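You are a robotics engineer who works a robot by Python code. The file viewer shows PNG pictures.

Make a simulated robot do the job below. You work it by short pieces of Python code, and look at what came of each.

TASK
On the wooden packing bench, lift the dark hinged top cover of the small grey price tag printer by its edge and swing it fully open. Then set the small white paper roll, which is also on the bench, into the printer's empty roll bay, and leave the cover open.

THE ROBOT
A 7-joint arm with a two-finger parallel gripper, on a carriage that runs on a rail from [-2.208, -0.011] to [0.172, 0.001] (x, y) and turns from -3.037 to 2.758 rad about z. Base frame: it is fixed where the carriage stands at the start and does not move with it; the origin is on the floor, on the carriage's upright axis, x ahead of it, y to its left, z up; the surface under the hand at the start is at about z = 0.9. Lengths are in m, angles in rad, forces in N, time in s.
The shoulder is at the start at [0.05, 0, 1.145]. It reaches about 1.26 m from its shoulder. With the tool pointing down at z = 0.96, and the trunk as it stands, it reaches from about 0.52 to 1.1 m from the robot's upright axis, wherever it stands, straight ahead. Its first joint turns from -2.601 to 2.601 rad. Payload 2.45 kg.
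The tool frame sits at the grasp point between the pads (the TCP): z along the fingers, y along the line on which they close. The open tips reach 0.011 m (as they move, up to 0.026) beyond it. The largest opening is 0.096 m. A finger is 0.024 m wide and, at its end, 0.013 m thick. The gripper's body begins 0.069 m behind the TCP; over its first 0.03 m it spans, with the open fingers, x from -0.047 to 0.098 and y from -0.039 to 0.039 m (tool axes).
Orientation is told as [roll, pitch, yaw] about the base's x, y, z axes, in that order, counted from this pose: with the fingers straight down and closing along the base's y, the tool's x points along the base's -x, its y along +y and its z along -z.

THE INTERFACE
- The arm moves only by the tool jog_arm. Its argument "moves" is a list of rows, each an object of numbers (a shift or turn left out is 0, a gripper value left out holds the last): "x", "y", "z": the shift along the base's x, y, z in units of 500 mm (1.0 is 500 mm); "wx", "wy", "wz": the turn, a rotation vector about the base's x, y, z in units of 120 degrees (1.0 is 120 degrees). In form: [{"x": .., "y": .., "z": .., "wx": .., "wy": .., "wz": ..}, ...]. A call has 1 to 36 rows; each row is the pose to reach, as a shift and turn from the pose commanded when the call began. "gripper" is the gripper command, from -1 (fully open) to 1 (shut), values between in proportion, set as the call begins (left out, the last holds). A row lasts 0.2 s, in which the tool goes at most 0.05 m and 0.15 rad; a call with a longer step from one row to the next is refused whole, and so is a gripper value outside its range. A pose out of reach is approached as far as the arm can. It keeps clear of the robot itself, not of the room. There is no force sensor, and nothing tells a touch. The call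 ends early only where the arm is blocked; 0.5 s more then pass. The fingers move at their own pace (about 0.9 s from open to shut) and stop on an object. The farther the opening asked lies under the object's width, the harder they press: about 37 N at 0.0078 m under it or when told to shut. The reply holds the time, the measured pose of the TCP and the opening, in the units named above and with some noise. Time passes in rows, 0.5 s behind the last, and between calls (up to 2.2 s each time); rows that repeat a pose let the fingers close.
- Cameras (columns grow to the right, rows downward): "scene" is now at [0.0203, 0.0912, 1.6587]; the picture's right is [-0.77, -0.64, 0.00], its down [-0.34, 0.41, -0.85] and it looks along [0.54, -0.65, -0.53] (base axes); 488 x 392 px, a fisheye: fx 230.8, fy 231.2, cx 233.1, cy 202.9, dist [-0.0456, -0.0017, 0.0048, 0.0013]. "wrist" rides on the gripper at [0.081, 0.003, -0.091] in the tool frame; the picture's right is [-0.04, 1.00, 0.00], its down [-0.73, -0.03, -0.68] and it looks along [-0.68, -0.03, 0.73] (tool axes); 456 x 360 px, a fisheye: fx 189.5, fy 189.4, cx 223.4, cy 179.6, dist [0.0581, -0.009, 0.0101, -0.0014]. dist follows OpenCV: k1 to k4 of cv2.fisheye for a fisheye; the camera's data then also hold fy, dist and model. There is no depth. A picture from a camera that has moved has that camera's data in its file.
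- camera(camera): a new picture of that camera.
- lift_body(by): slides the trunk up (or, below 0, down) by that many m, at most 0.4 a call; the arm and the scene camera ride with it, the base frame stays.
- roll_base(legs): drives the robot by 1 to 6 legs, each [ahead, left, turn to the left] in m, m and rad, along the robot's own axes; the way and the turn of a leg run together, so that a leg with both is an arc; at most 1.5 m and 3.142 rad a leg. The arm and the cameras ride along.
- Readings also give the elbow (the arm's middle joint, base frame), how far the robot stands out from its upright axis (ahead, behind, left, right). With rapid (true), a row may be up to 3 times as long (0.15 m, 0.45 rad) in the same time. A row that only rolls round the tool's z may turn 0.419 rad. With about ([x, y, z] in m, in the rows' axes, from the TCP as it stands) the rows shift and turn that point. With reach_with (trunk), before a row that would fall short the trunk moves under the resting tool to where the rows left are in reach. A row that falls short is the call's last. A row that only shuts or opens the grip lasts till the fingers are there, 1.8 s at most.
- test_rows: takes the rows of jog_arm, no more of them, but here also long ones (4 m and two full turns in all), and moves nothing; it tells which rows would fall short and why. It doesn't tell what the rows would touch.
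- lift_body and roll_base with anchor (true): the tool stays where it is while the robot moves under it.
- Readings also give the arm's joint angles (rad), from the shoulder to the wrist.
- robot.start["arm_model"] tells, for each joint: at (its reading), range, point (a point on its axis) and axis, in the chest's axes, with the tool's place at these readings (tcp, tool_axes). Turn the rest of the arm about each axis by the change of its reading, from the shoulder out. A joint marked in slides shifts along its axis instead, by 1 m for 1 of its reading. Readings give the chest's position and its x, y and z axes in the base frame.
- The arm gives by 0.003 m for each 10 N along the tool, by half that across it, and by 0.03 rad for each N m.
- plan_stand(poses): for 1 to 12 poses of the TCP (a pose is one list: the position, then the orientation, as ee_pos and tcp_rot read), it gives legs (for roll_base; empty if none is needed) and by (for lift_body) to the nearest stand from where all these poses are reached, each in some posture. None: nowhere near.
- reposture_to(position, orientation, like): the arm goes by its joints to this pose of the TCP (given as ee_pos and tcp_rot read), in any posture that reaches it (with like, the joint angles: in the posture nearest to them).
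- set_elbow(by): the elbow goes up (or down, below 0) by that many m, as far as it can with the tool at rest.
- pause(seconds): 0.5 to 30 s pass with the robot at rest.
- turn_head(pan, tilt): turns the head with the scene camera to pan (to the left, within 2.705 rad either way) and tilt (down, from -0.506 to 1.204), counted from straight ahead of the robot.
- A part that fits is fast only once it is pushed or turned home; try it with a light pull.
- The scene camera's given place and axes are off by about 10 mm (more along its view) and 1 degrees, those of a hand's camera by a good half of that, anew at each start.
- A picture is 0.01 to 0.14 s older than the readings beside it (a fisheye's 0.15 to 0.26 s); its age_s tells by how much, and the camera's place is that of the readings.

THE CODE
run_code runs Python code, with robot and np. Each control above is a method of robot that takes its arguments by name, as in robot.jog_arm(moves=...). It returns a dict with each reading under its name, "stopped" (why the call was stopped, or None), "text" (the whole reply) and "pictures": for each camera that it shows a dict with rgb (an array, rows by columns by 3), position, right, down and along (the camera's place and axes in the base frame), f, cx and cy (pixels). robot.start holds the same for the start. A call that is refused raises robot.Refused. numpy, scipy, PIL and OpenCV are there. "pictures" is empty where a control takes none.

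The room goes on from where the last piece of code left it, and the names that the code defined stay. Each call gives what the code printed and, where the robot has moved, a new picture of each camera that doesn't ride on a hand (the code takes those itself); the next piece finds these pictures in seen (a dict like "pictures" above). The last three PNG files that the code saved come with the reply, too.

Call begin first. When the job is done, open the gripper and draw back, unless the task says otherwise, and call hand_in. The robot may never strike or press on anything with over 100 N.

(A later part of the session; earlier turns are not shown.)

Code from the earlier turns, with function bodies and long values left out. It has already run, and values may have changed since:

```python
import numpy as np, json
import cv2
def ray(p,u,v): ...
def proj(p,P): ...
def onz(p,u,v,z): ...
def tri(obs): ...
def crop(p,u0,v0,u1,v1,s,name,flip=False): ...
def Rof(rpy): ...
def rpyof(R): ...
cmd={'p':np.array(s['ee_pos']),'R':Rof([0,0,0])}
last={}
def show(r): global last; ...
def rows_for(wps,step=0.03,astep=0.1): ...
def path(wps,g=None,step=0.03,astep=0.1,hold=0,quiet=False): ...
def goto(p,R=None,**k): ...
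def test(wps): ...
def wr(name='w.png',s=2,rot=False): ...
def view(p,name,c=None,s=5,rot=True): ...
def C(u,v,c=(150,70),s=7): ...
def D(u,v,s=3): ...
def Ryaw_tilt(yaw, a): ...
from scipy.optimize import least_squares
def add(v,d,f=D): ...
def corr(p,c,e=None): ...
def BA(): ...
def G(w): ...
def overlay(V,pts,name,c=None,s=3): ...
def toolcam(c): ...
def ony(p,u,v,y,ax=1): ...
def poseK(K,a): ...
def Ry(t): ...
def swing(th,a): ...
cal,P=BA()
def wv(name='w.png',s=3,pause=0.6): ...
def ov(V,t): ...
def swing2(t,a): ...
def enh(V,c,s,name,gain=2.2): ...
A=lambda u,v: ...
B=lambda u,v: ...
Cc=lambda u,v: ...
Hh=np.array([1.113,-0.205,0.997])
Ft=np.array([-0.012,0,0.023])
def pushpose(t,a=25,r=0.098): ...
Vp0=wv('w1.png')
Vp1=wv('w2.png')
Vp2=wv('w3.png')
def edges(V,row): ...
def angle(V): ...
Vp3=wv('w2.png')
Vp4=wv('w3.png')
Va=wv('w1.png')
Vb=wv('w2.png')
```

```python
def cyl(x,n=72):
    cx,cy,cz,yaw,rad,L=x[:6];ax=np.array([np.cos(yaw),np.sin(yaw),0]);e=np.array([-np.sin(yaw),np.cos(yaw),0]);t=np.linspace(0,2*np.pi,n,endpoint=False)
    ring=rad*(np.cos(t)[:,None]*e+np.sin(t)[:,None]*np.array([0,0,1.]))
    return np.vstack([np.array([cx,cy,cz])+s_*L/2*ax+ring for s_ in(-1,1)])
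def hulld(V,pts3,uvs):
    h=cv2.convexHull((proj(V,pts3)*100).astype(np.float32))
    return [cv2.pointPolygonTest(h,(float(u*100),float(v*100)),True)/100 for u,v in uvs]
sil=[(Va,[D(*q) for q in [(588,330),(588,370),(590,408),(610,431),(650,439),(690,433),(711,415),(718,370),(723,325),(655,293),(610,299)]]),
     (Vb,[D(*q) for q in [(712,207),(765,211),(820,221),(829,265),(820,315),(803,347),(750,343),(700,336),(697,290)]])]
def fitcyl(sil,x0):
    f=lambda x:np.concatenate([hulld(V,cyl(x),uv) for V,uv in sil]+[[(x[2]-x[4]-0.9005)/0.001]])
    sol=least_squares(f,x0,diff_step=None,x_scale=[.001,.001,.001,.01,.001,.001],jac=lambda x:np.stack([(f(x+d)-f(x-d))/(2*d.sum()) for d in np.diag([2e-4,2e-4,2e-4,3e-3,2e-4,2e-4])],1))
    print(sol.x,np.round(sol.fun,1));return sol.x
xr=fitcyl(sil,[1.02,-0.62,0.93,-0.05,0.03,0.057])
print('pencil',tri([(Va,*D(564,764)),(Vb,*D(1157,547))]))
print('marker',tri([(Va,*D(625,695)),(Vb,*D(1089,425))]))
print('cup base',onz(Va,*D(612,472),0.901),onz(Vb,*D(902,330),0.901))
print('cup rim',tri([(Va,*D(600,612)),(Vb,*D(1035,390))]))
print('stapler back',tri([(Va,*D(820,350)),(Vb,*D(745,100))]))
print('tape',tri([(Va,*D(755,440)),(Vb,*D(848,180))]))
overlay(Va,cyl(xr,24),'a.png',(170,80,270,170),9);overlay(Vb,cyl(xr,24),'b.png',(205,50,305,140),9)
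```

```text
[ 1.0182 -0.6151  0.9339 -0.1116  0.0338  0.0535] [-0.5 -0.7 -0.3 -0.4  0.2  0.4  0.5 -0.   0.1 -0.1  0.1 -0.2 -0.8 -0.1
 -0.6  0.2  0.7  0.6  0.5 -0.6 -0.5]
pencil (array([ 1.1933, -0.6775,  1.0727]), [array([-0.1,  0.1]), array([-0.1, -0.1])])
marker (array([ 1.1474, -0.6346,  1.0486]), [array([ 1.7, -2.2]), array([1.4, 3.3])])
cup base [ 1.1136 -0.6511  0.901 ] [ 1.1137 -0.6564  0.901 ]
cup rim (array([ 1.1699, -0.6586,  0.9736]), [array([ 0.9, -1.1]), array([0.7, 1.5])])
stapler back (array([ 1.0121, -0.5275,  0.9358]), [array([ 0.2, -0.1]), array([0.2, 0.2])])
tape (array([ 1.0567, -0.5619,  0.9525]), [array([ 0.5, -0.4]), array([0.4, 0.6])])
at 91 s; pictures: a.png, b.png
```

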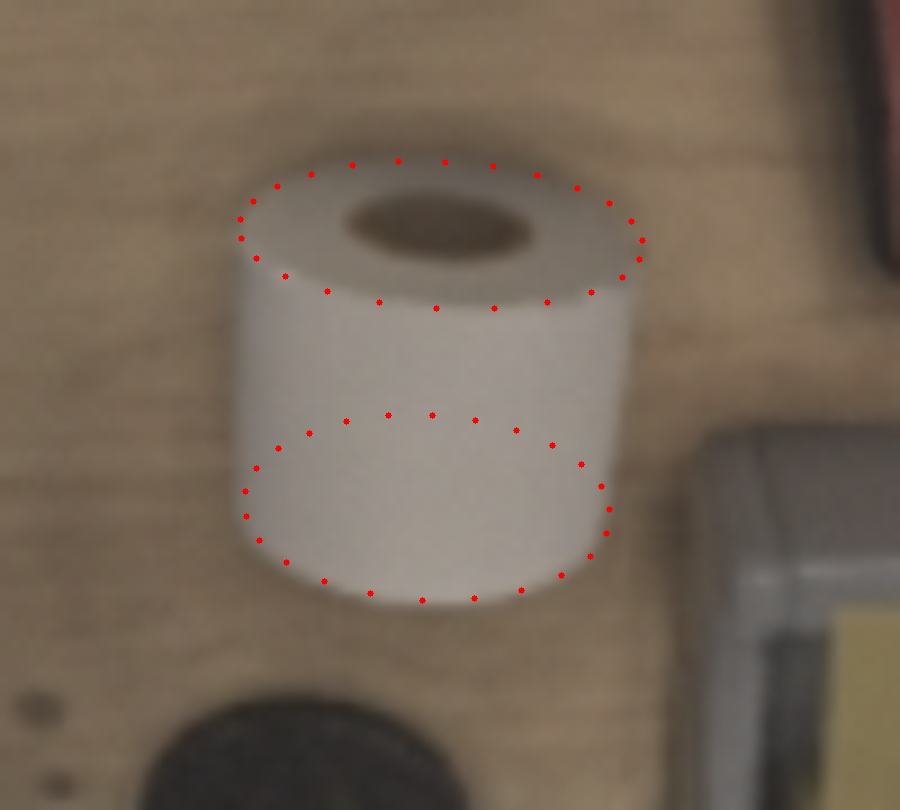

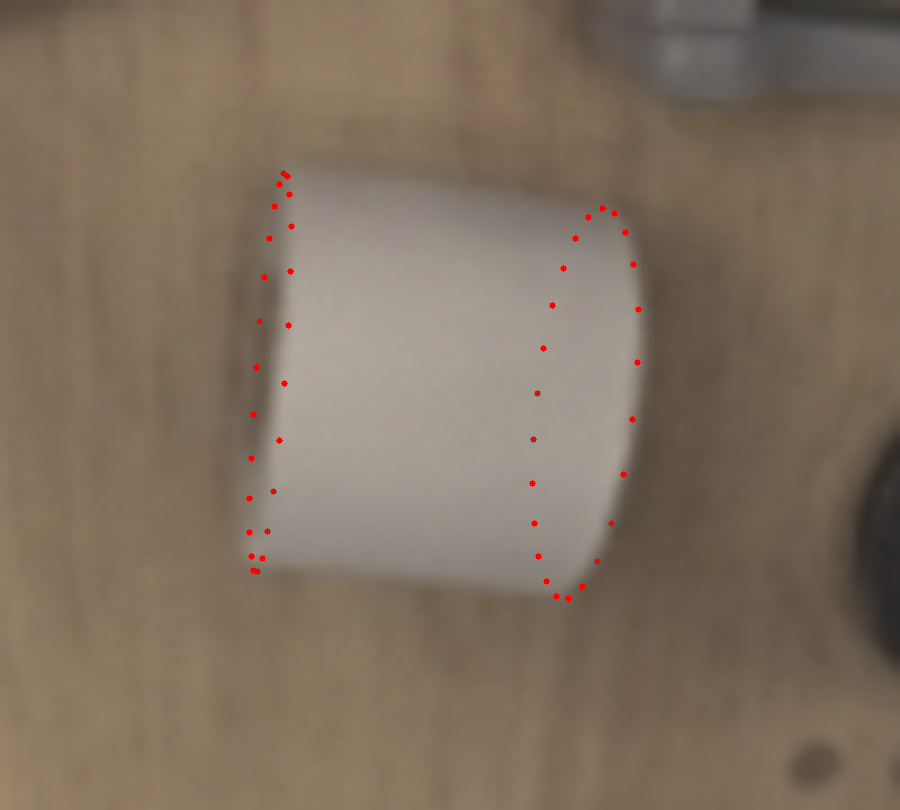

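```python
yaw=-np.pi/2+xr[3]
Rg=Ryaw_tilt(yaw,0)
r=path([([xr[0],xr[1],1.10],Rg),([xr[0],xr[1],1.015],Rg)],g=G(0.082),step=0.015)
Vc=wv('w1.png')
overlay(Vc,cyl(xr,24),'a.png',(150,40,300,180),7)
```

```text
t 93.2 stop None pos [1.0195, -0.6139, 1.0156] rot [0.001, -0.002, -1.681] w 0.0821 q [0.646, 1.656, 0.283, 0.278, -0.003, -1.653, 1.033]
at 94 s; pictures: scene, w1.png, a.png
```

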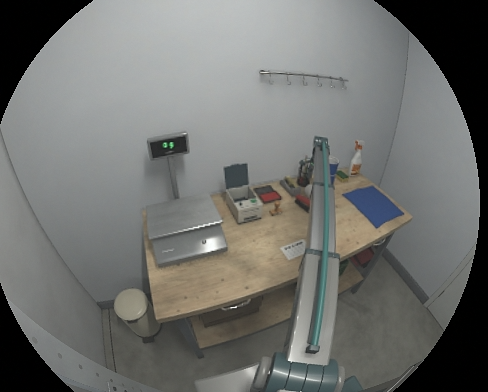

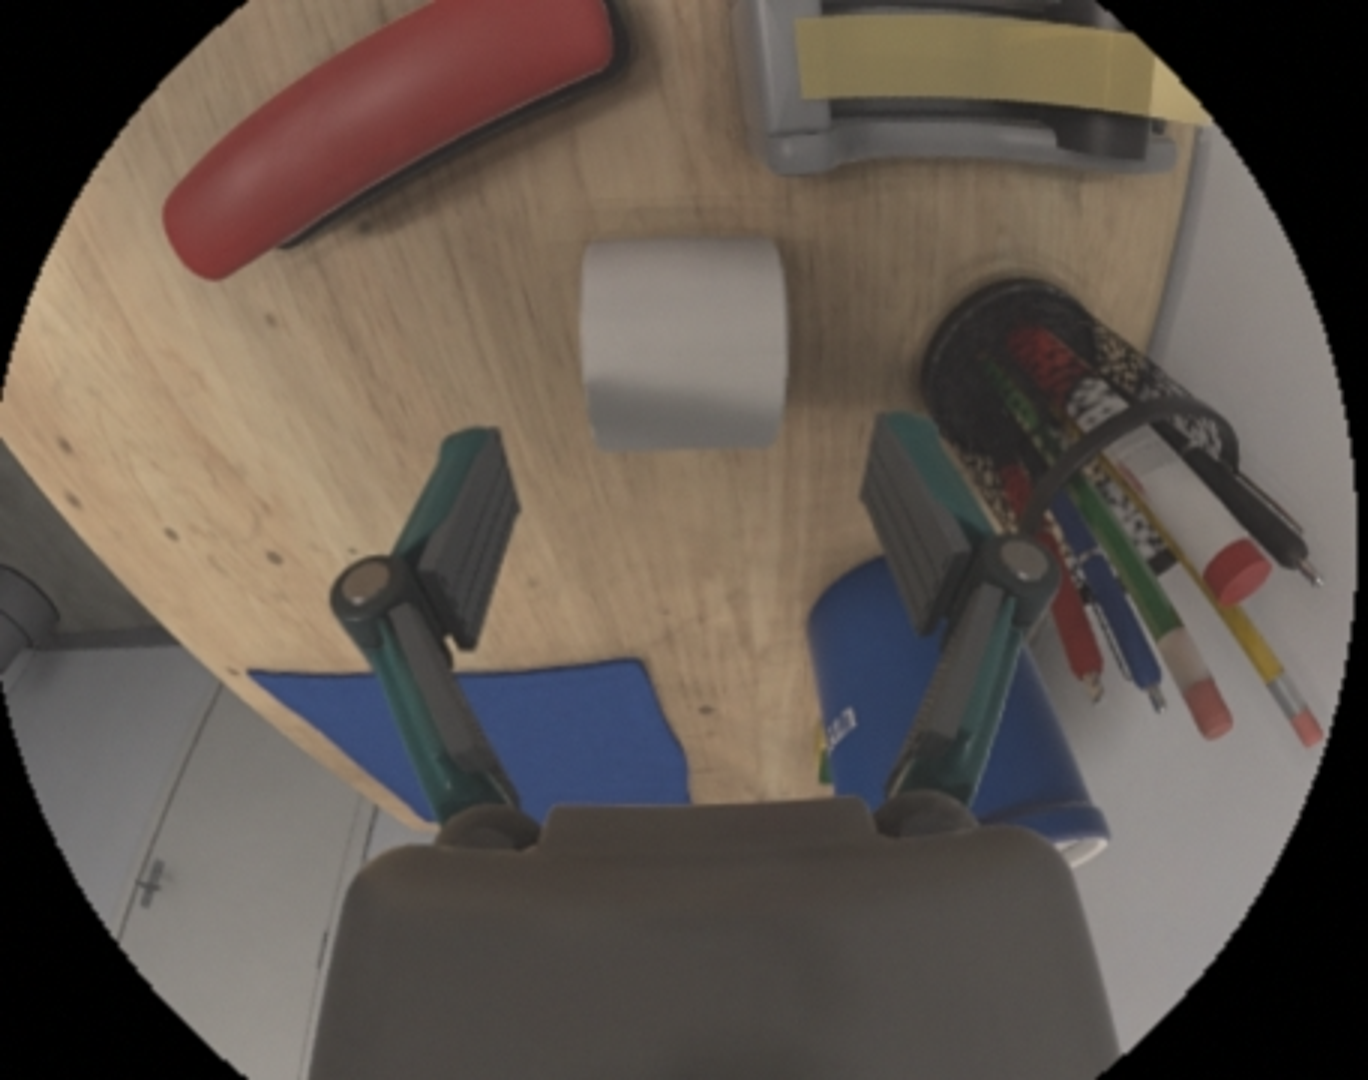

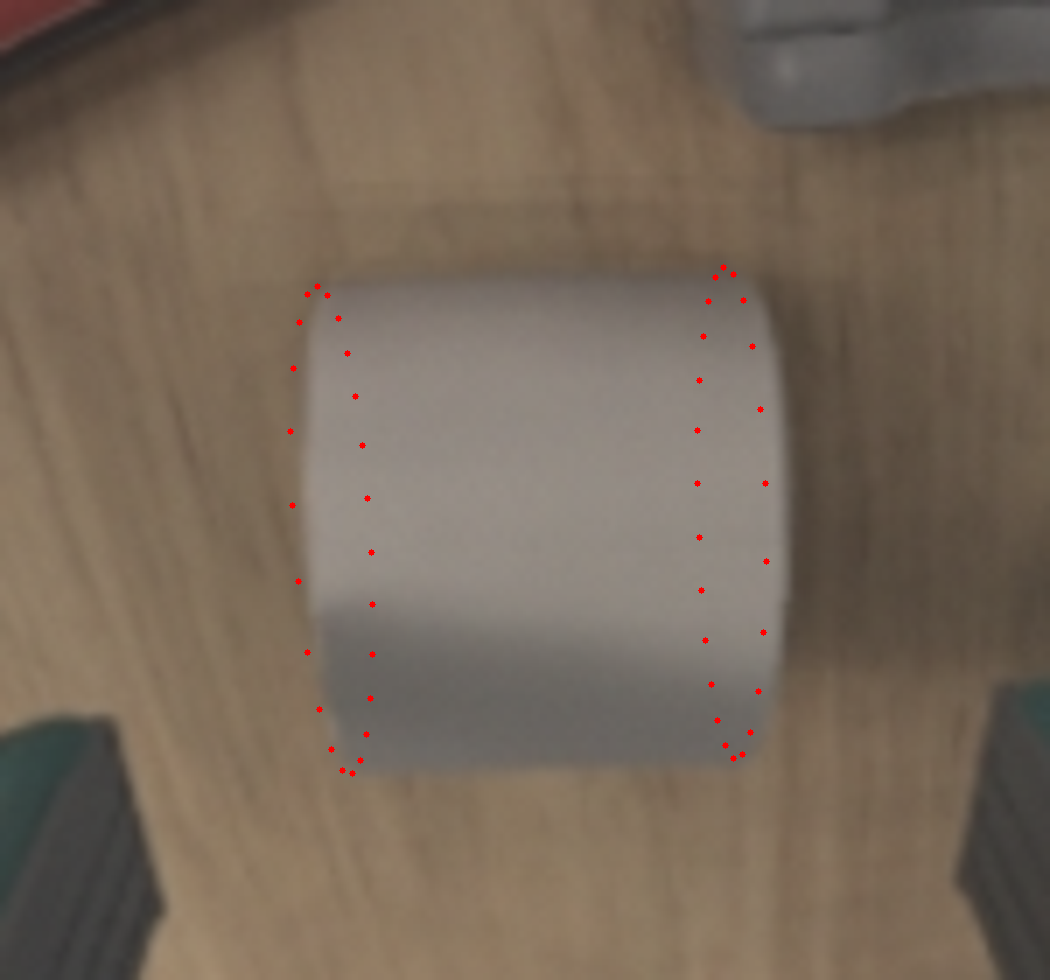

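```python
sil.append((Vc,[C(*q,(150,40)) for q in [(335,283),(530,274),(735,272),(772,340),(789,480),(785,620),(768,740),(740,765),(550,769),(355,771),(322,690),(304,520),(306,380)]]))
xr=fitcyl(sil,xr)
yaw=-np.pi/2+xr[3];Rg=Ryaw_tilt(yaw,0)
r=path([([xr[0]-0.0005,xr[1]-0.0005,1.005],Rg),([xr[0]-0.0005,xr[1]-0.0005,0.962],Rg)],step=0.008)
Vd=wv('w1.png')
```

```text
[ 1.0196 -0.6156  0.9334 -0.13    0.0338  0.0546] [-0.6 -0.6  0.1  0.5  1.1  1.2  0.  -0.2  0.2 -0.5 -0.  -0.  -0.9  0.
  0.9  1.5  1.1  0.6  0.4 -0.9  0.  -0.5  0.  -0.2 -0.8 -0.7 -1.  -0.6
 -0.5 -0.   0.1  0.1  0.3 -0.9]
t 95.8 stop None pos [1.0204, -0.6166, 0.9619] rot [0.002, -0.005, -1.702] w 0.0821 q [0.648, 1.604, 0.281, 0.278, -0.003, -1.6, 1.052]
at 96 s; pictures: scene, w1.png
```

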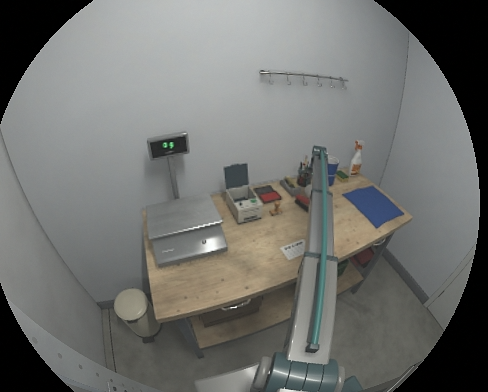

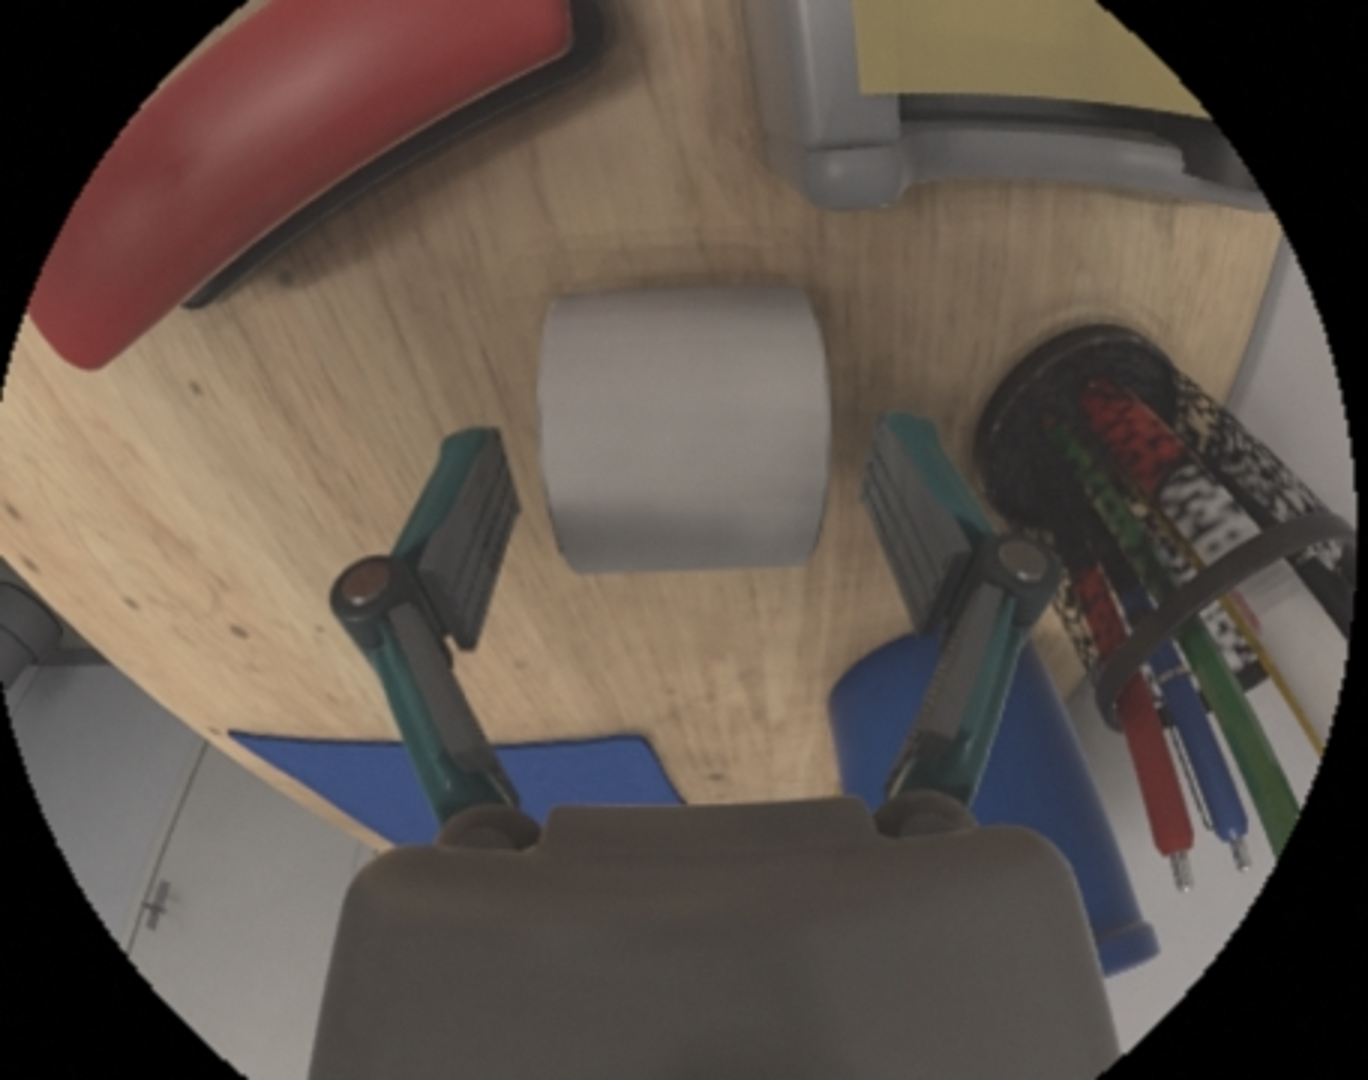

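```python
r=goto(cmd['p']+[-0.001,0,0],g=G(0.050),hold=4)
pg=np.array(r['ee_pos']);Ve=wv('w1.png',s=2)
r=goto(cmd['p']+[0,0,0.05],step=0.008)
Vf=wv('w2.png')
```

```text
t 98.0 stop None pos [1.0201, -0.6159, 0.9624] rot [0.0, -0.005, -1.702] w 0.0555 q [0.648, 1.604, 0.281, 0.278, -0.003, -1.6, 1.052]
t 100.5 stop None pos [1.0191, -0.6153, 1.0118] rot [0.0, -0.005, -1.702] w 0.0555 q [0.648, 1.653, 0.283, 0.279, -0.003, -1.649, 1.052]
at 101 s; pictures: scene, w1.png, w2.png
```

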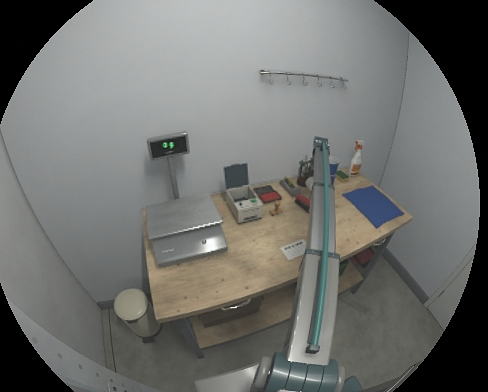

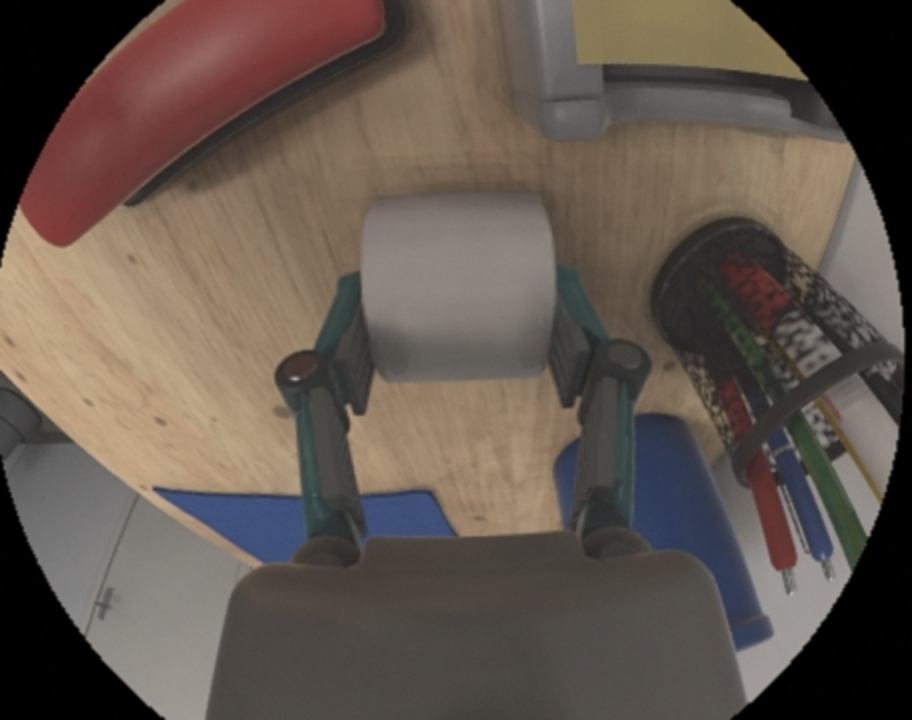

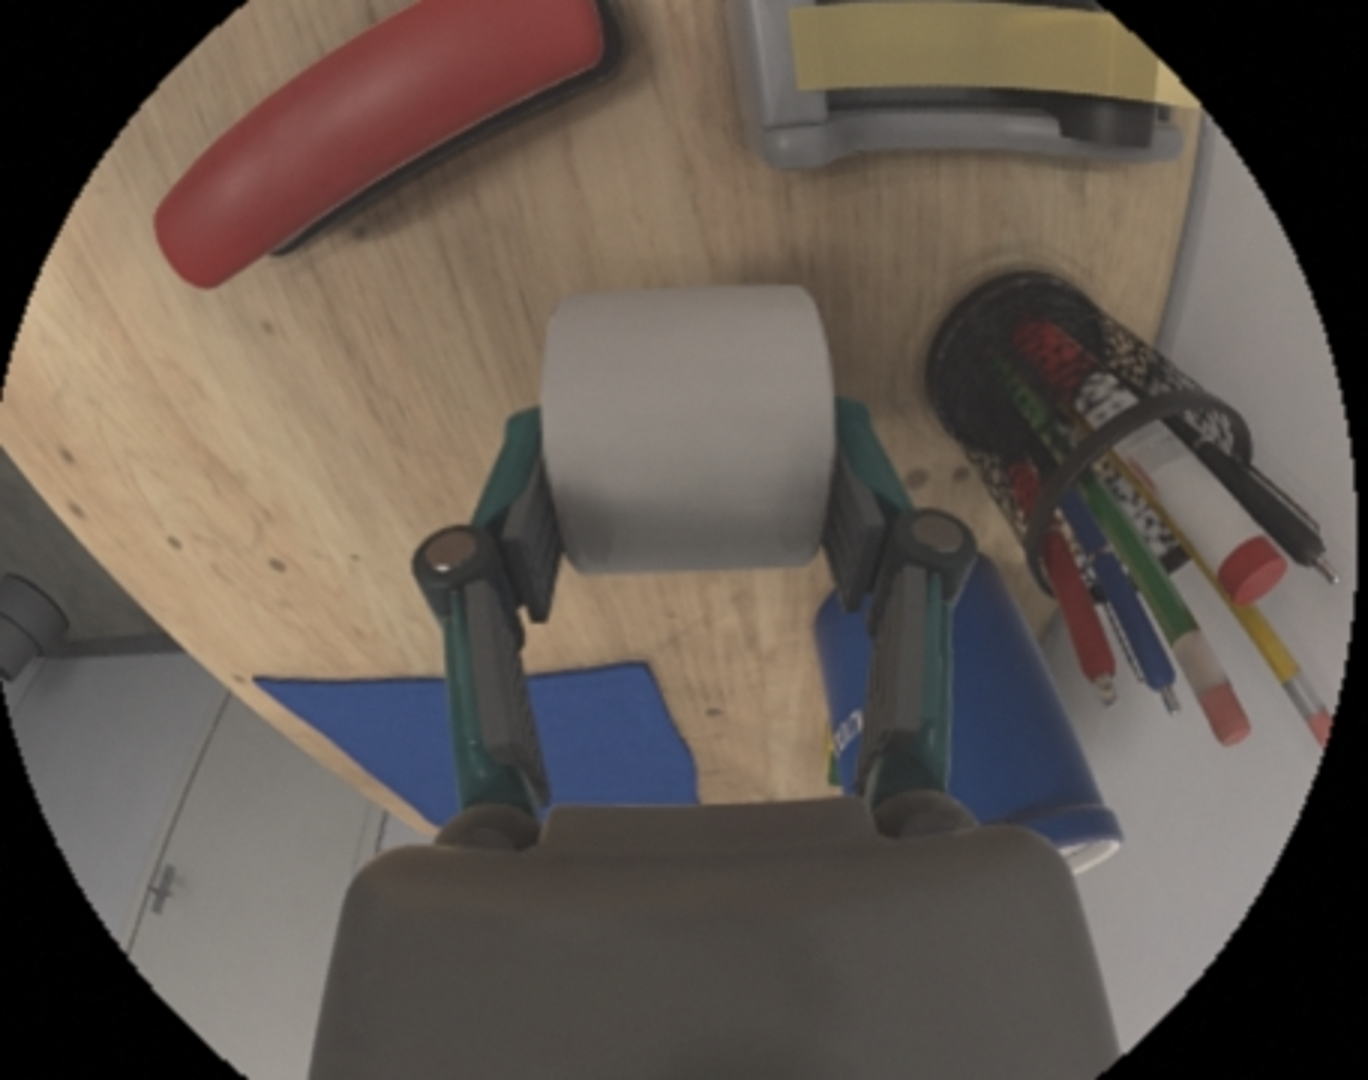

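```python
r=path([([1.015,-0.615,1.13],None),([0.99,-0.45,1.13],None)],step=0.02)
r=path([([1.02,-0.25,1.13],Ryaw_tilt(0,0)),([1.057,-0.2045,1.12],None),([1.057,-0.2045,1.08],None)],step=0.015)
Vg=wv('w1.png')
bay=[[x,y,0.9897] for x in(1.004,1.111) for y in(-0.262,-0.147)]+[[x,y,0.931] for x in(1.005,1.03,1.058,1.085,1.111) for y in(-0.2355,-0.1725)]
overlay(Vg,bay+[P['green'],P['bFR'],P['bFL']],'a.png',(130,10,330,210),6)
```

```text
t 104.5 stop None pos [0.9919, -0.4486, 1.1294] rot [0.0, -0.005, -1.7] w 0.0555 q [0.518, 1.791, 0.234, 0.23, -0.005, -1.787, 1.18]
t 109.9 stop None pos [1.0577, -0.2036, 1.0798] rot [0.0, -0.002, -0.004] w 0.0555 q [0.236, 1.744, 0.215, 0.211, 0.002, -1.74, -0.234]
at 110 s; pictures: scene, w1.png, a.png
```

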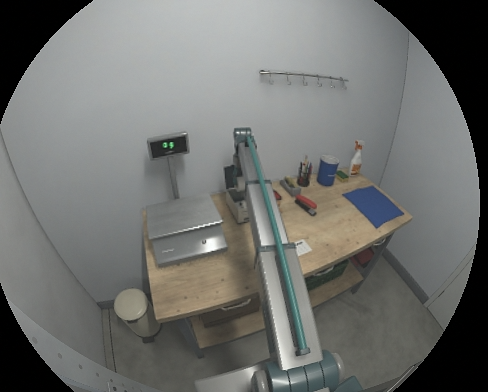

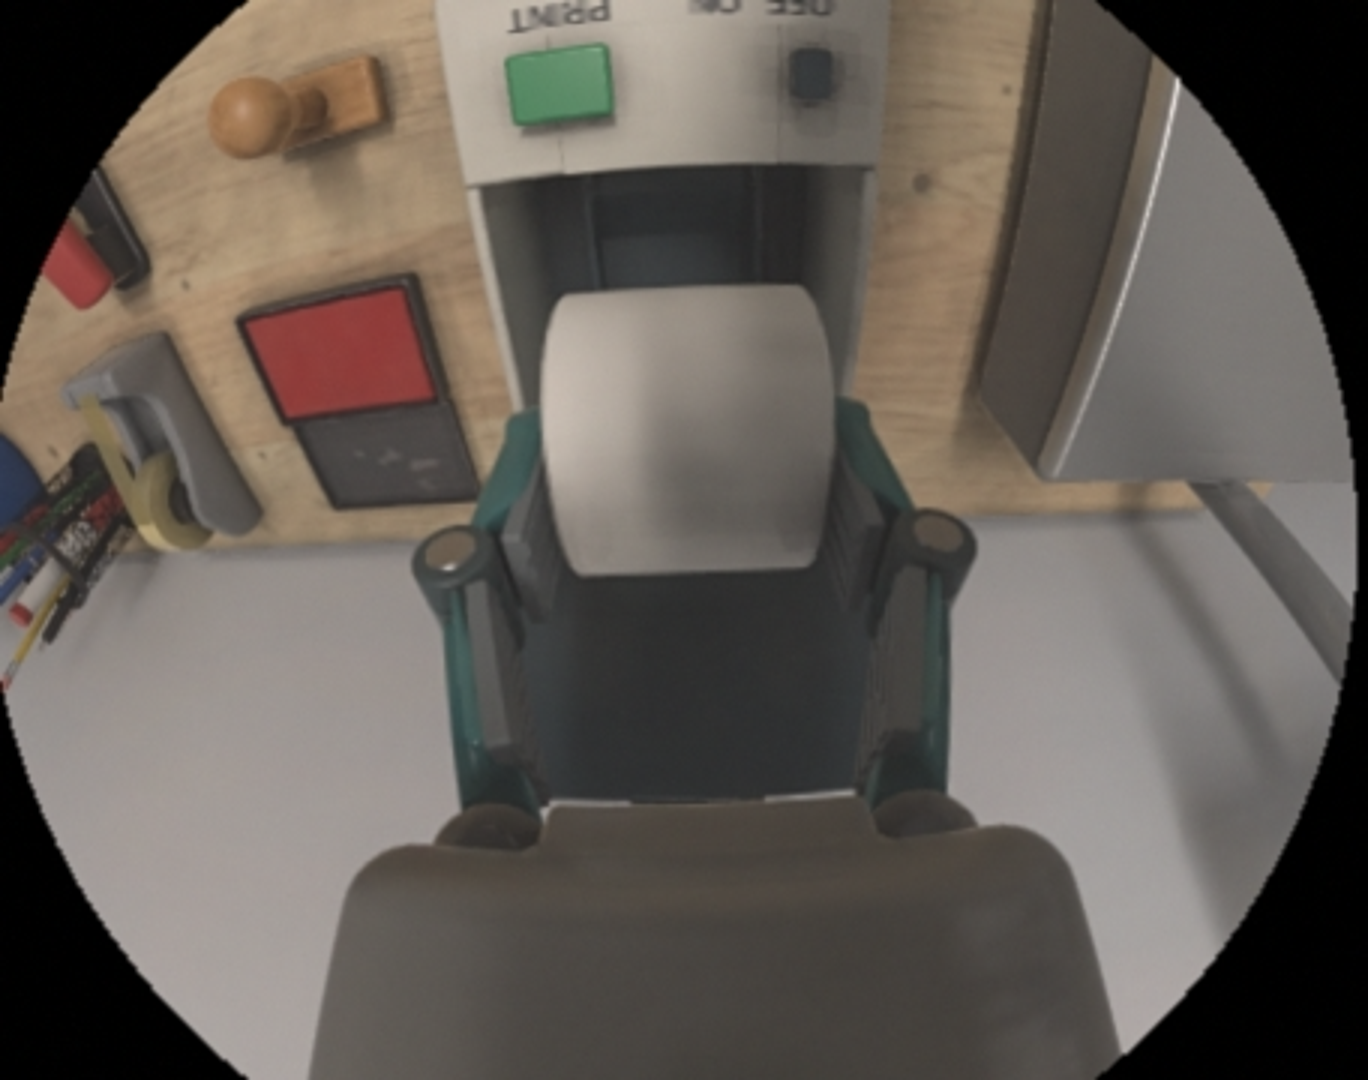

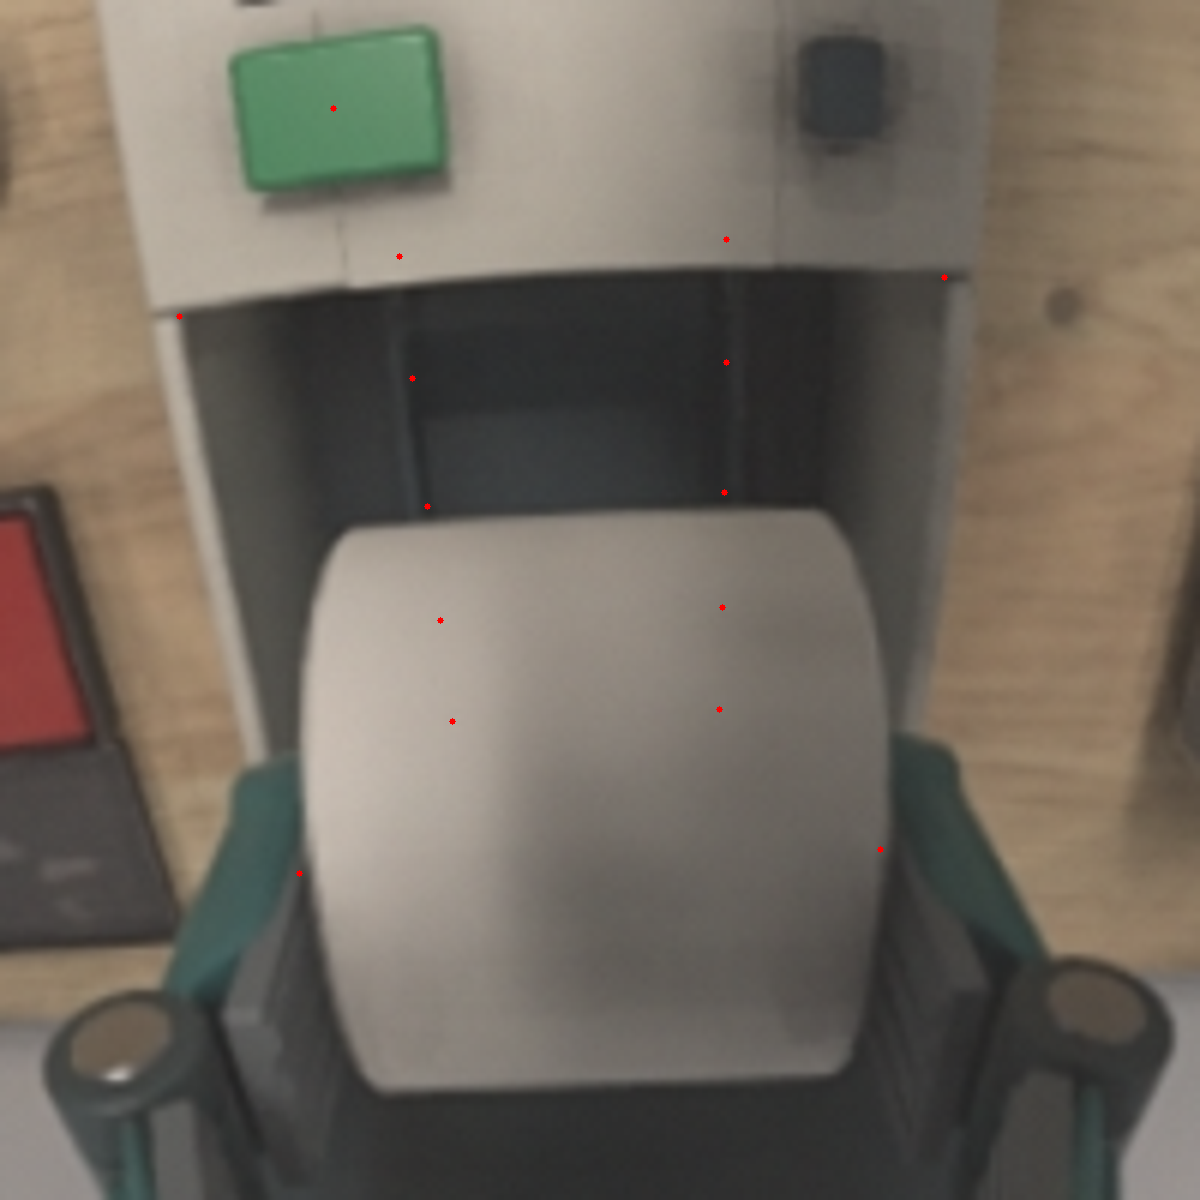

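```python
uv=[C(*q,(130,10),6) for q in [(355,528),(590,511),(820,511),(865,590),(889,740),(880,900),(855,1040),(835,1073),(610,1085),(385,1093),(335,1000),(301,790),(315,620)]]
f=lambda y:np.array(hulld(Vg,cyl([y[0],y[1],y[2],y[3],y[4],0.056]),uv)+[(y[4]-0.0338)/0.002])
sol=least_squares(f,[1.057,-0.204,1.052,np.pi/2,0.0338],x_scale=[.001,.001,.001,.01,.001],jac=lambda x:np.stack([(f(x+d)-f(x-d))/(2*d.sum()) for d in np.diag([2e-4,2e-4,2e-4,3e-3,2e-4])],1))
print(sol.x,np.round(sol.fun,1),sol.x[:3]-np.array(last['ee_pos']))
TC=toolcam(cal)
print('knuckle',ony(TC,*D(412,568),0.013,0),ony(TC,*D(977,548),0.013,0))
r=goto([1.057,-0.2048,1.003],step=0.008)
Vh=wv('w1.png')
enh(Vh,(130,40,330,220),6,'a.png',1.8)
```

```text
[ 1.0598 -0.203   1.0487  1.5607  0.0357] [ 0.5 -1.   0.3 -0.1 -0.7  0.6  0.4  0.3 -0.3 -0.4  0.5 -0.7  0.5  0.9] [ 0.0021  0.0006 -0.0311]
knuckle [ 0.013  -0.0468 -0.0281] [ 0.013   0.0457 -0.0285]
t 112.8 stop None pos [1.0589, -0.2045, 1.002] rot [0.0, -0.002, -0.004] w 0.0555 q [0.234, 1.656, 0.209, 0.206, 0.002, -1.651, -0.234]
at 113 s; pictures: scene, w1.png, a.png
```

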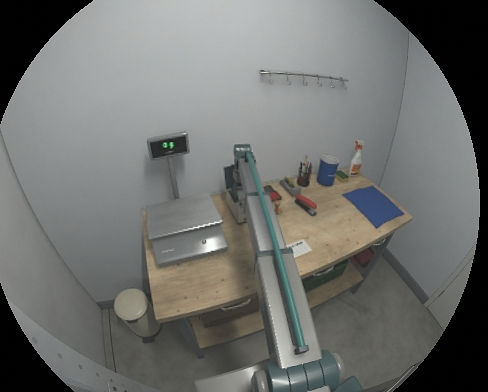

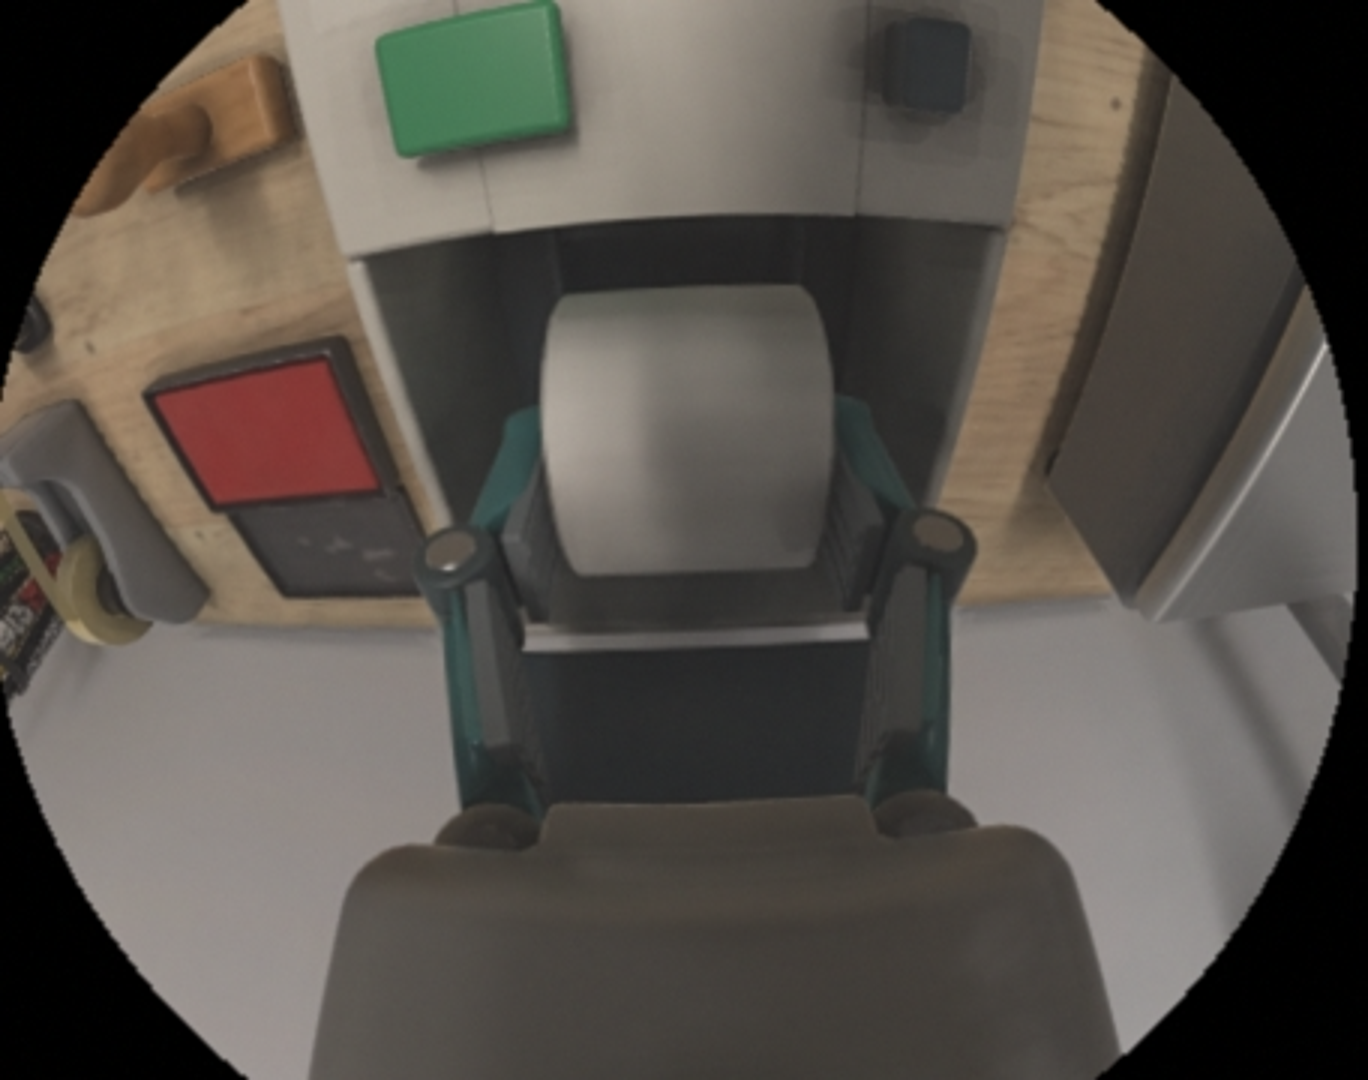

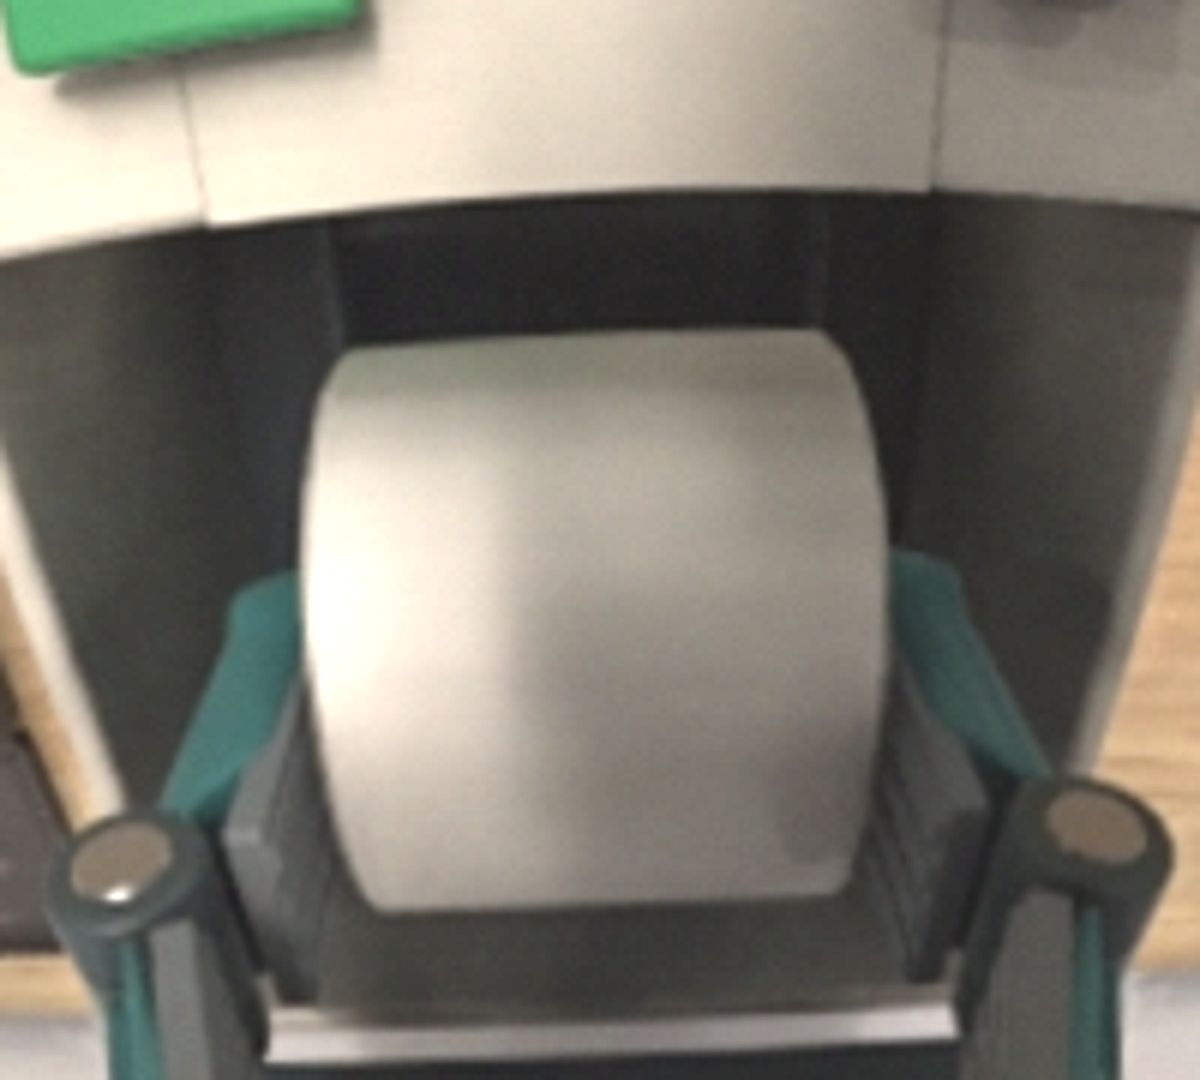

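```python
gl=onz(Vh,*C(818,250,(130,40),6),0.931);gr=onz(Vh,*C(332,270,(130,40),6),0.931);print(gl,gr,(gl+gr)/2)
def meanpos(n=3):
    return np.mean([robot.pause(seconds=0.5)['ee_pos'] for i in range(n)],0)
print(meanpos()-cmd['p'])
for z in (0.985,0.977,0.974):
    r=goto([1.056,-0.2050,z],step=0.003);print(z,meanpos()-cmd['p'])
Vi=wv('w1.png')
```

```text
[ 1.0257 -0.1688  0.931 ] [ 1.0252 -0.2369  0.931 ] [ 1.0255 -0.2028  0.931 ]
[ 0.0018  0.0003 -0.0007]
t 116.7 stop None pos [1.0587, -0.2044, 0.9849] rot [0.0, -0.004, -0.004] w 0.0555 q [0.236, 1.635, 0.209, 0.206, 0.002, -1.63, -0.234]
0.985 [ 0.0026  0.0006 -0.0002]
t 119.2 stop None pos [1.0567, -0.2046, 0.9771] rot [0.0, -0.002, -0.004] w 0.0555 q [0.236, 1.627, 0.208, 0.204, 0.002, -1.621, -0.234]
0.977 [0.0006 0.0004 0.0002]
t 121.2 stop None pos [1.0565, -0.2036, 0.9739] rot [0.0, -0.002, -0.004] w 0.0555 q [0.236, 1.623, 0.208, 0.204, 0.002, -1.62, -0.234]
0.974 [ 0.0004  0.0009 -0.0002]
at 123 s; pictures: scene, w1.png
```

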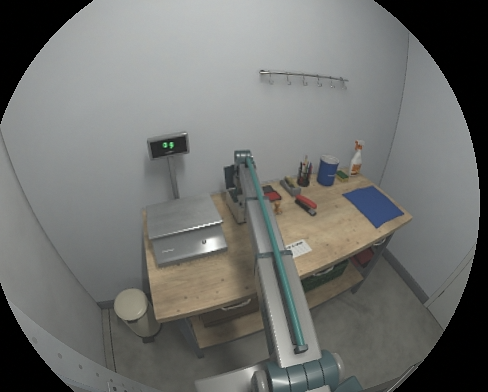

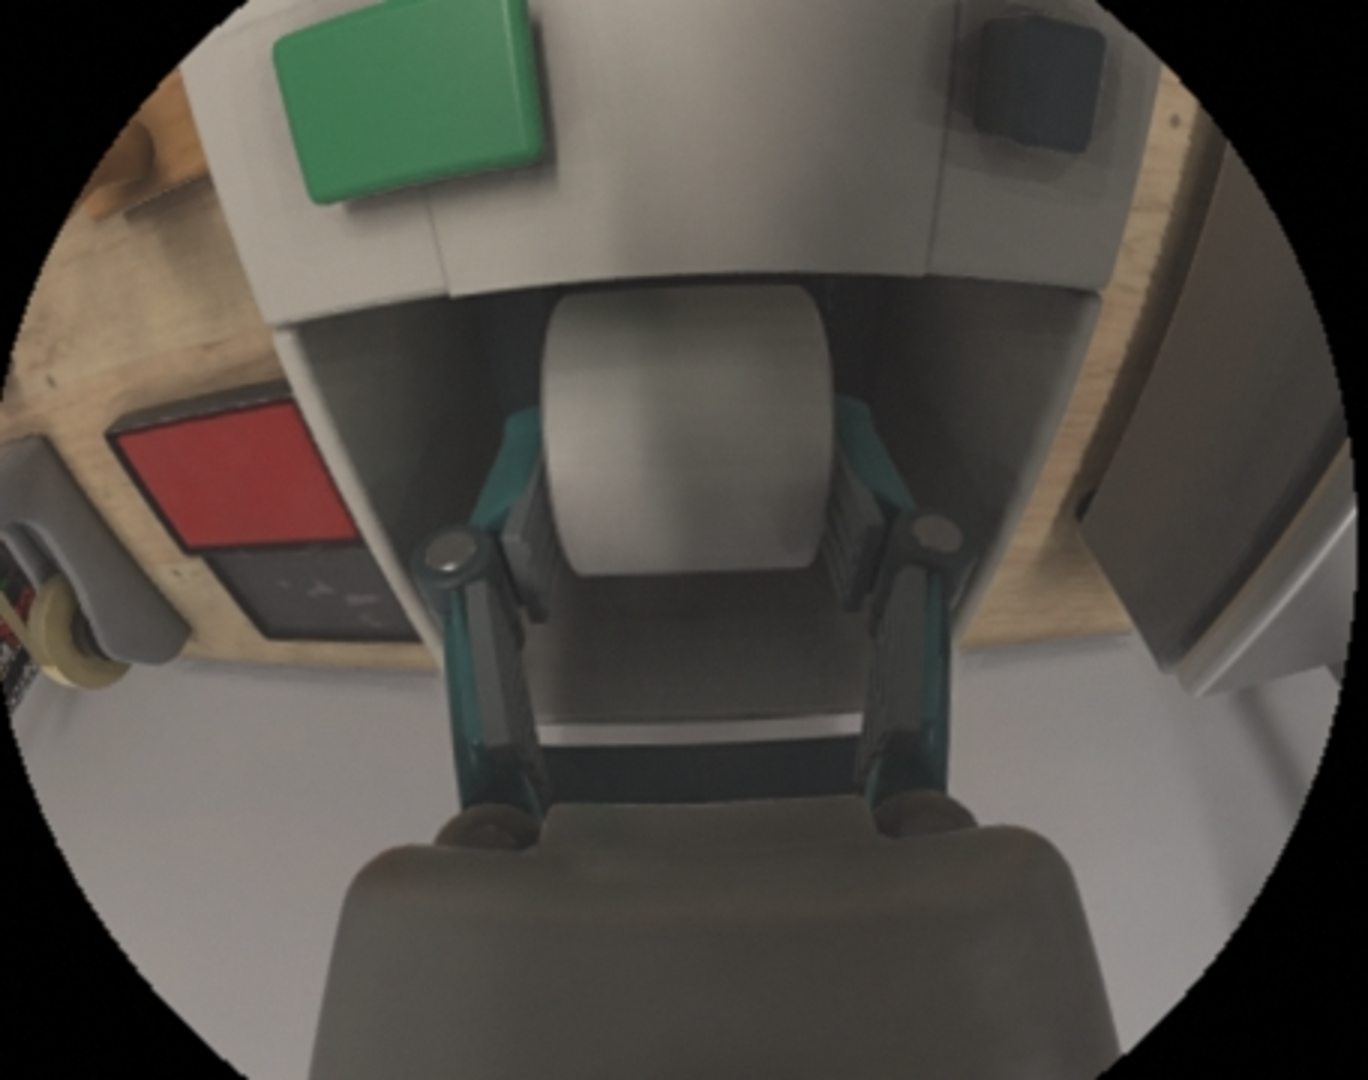

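```python
for z in (0.972,0.970,0.968,0.966):
    r=goto([1.056,-0.2048,z],step=0.002);d=meanpos(4)-cmd['p'];print(z,d)
    if d[2]>0.0010: break
Vj=wv('w1.png')
```

```text
t 123.9 stop None pos [1.0565, -0.2043, 0.9736] rot [0.0, -0.002, -0.004] w 0.0555 q [0.236, 1.623, 0.208, 0.204, 0.0, -1.618, -0.236]
0.972 [0.0005 0.0006 0.0016]
at 127 s; pictures: scene, w1.png
```

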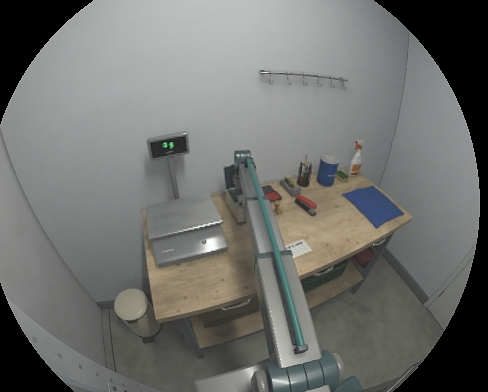

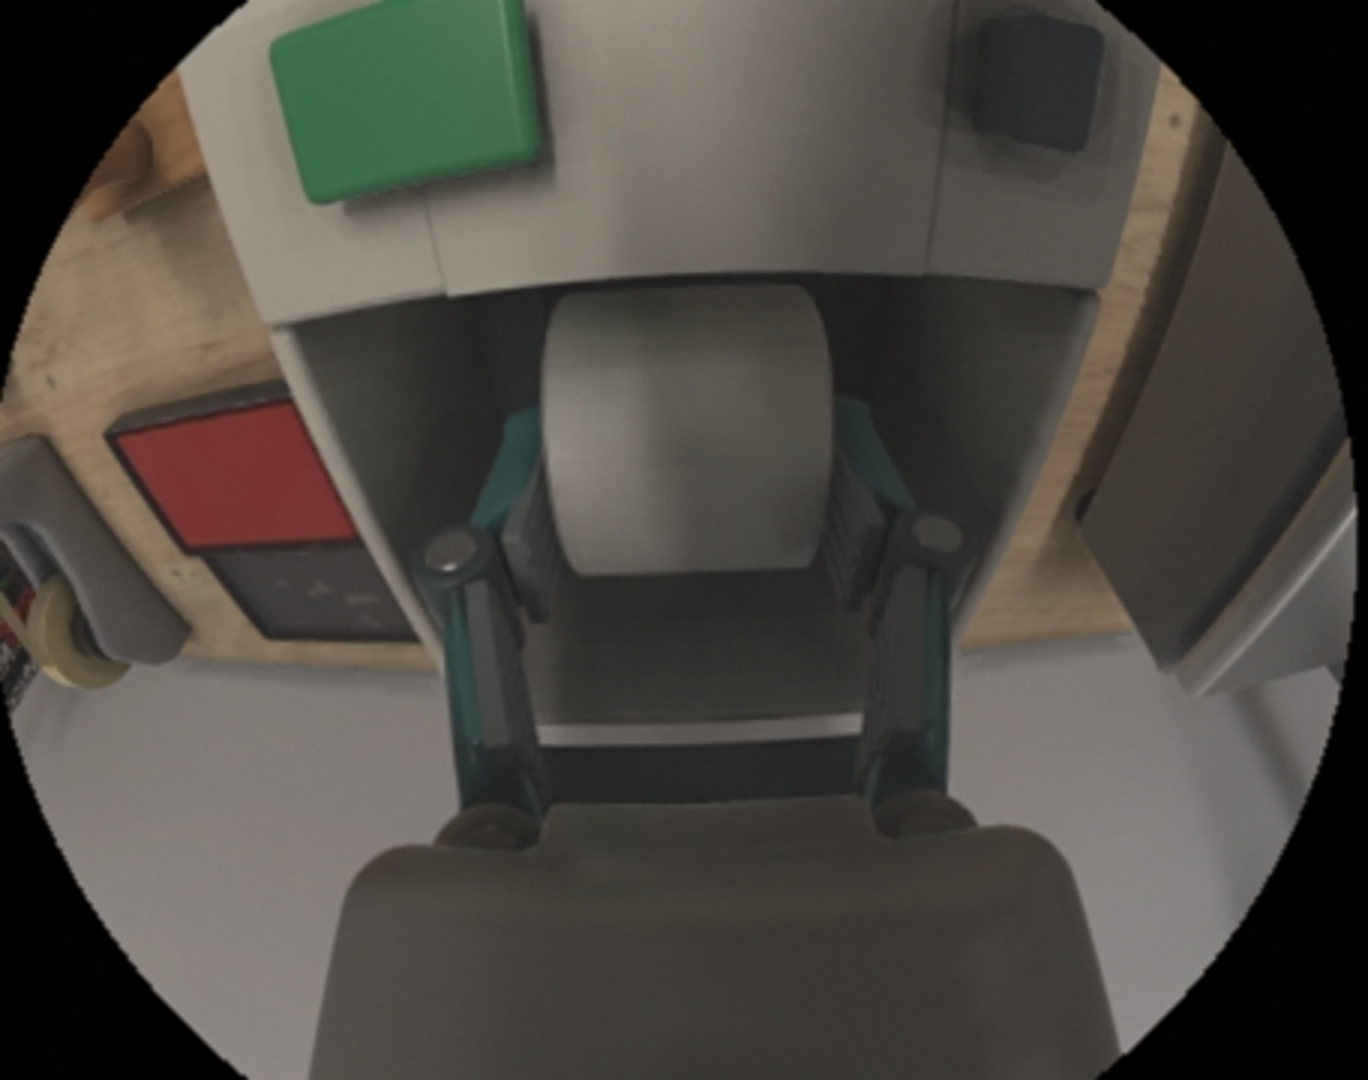

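```python
r=goto([1.056,-0.2048,0.9735],g=G(0.066),hold=4)
Vk=wv('w1.png',s=2)
r=path([([1.056,-0.2048,1.03],None)],step=0.006)
r=path([([1.05,-0.2048,1.14],None)],step=0.02)
Vl=wv('w2.png')
```

```text
t 127.6 stop None pos [1.0574, -0.2043, 0.9744] rot [0.0, -0.002, -0.004] w 0.0657 q [0.236, 1.623, 0.208, 0.204, 0.002, -1.618, -0.236]
t 130.7 stop None pos [1.0568, -0.2049, 1.0297] rot [0.0, -0.004, -0.004] w 0.0657 q [0.236, 1.688, 0.211, 0.208, 0.002, -1.682, -0.234]
t 132.3 stop None pos [1.0525, -0.2036, 1.1407] rot [0.0, -0.004, -0.004] w 0.0657 q [0.237, 1.81, 0.216, 0.215, 0.002, -1.805, -0.236]
at 133 s; pictures: scene, w1.png, w2.png
```

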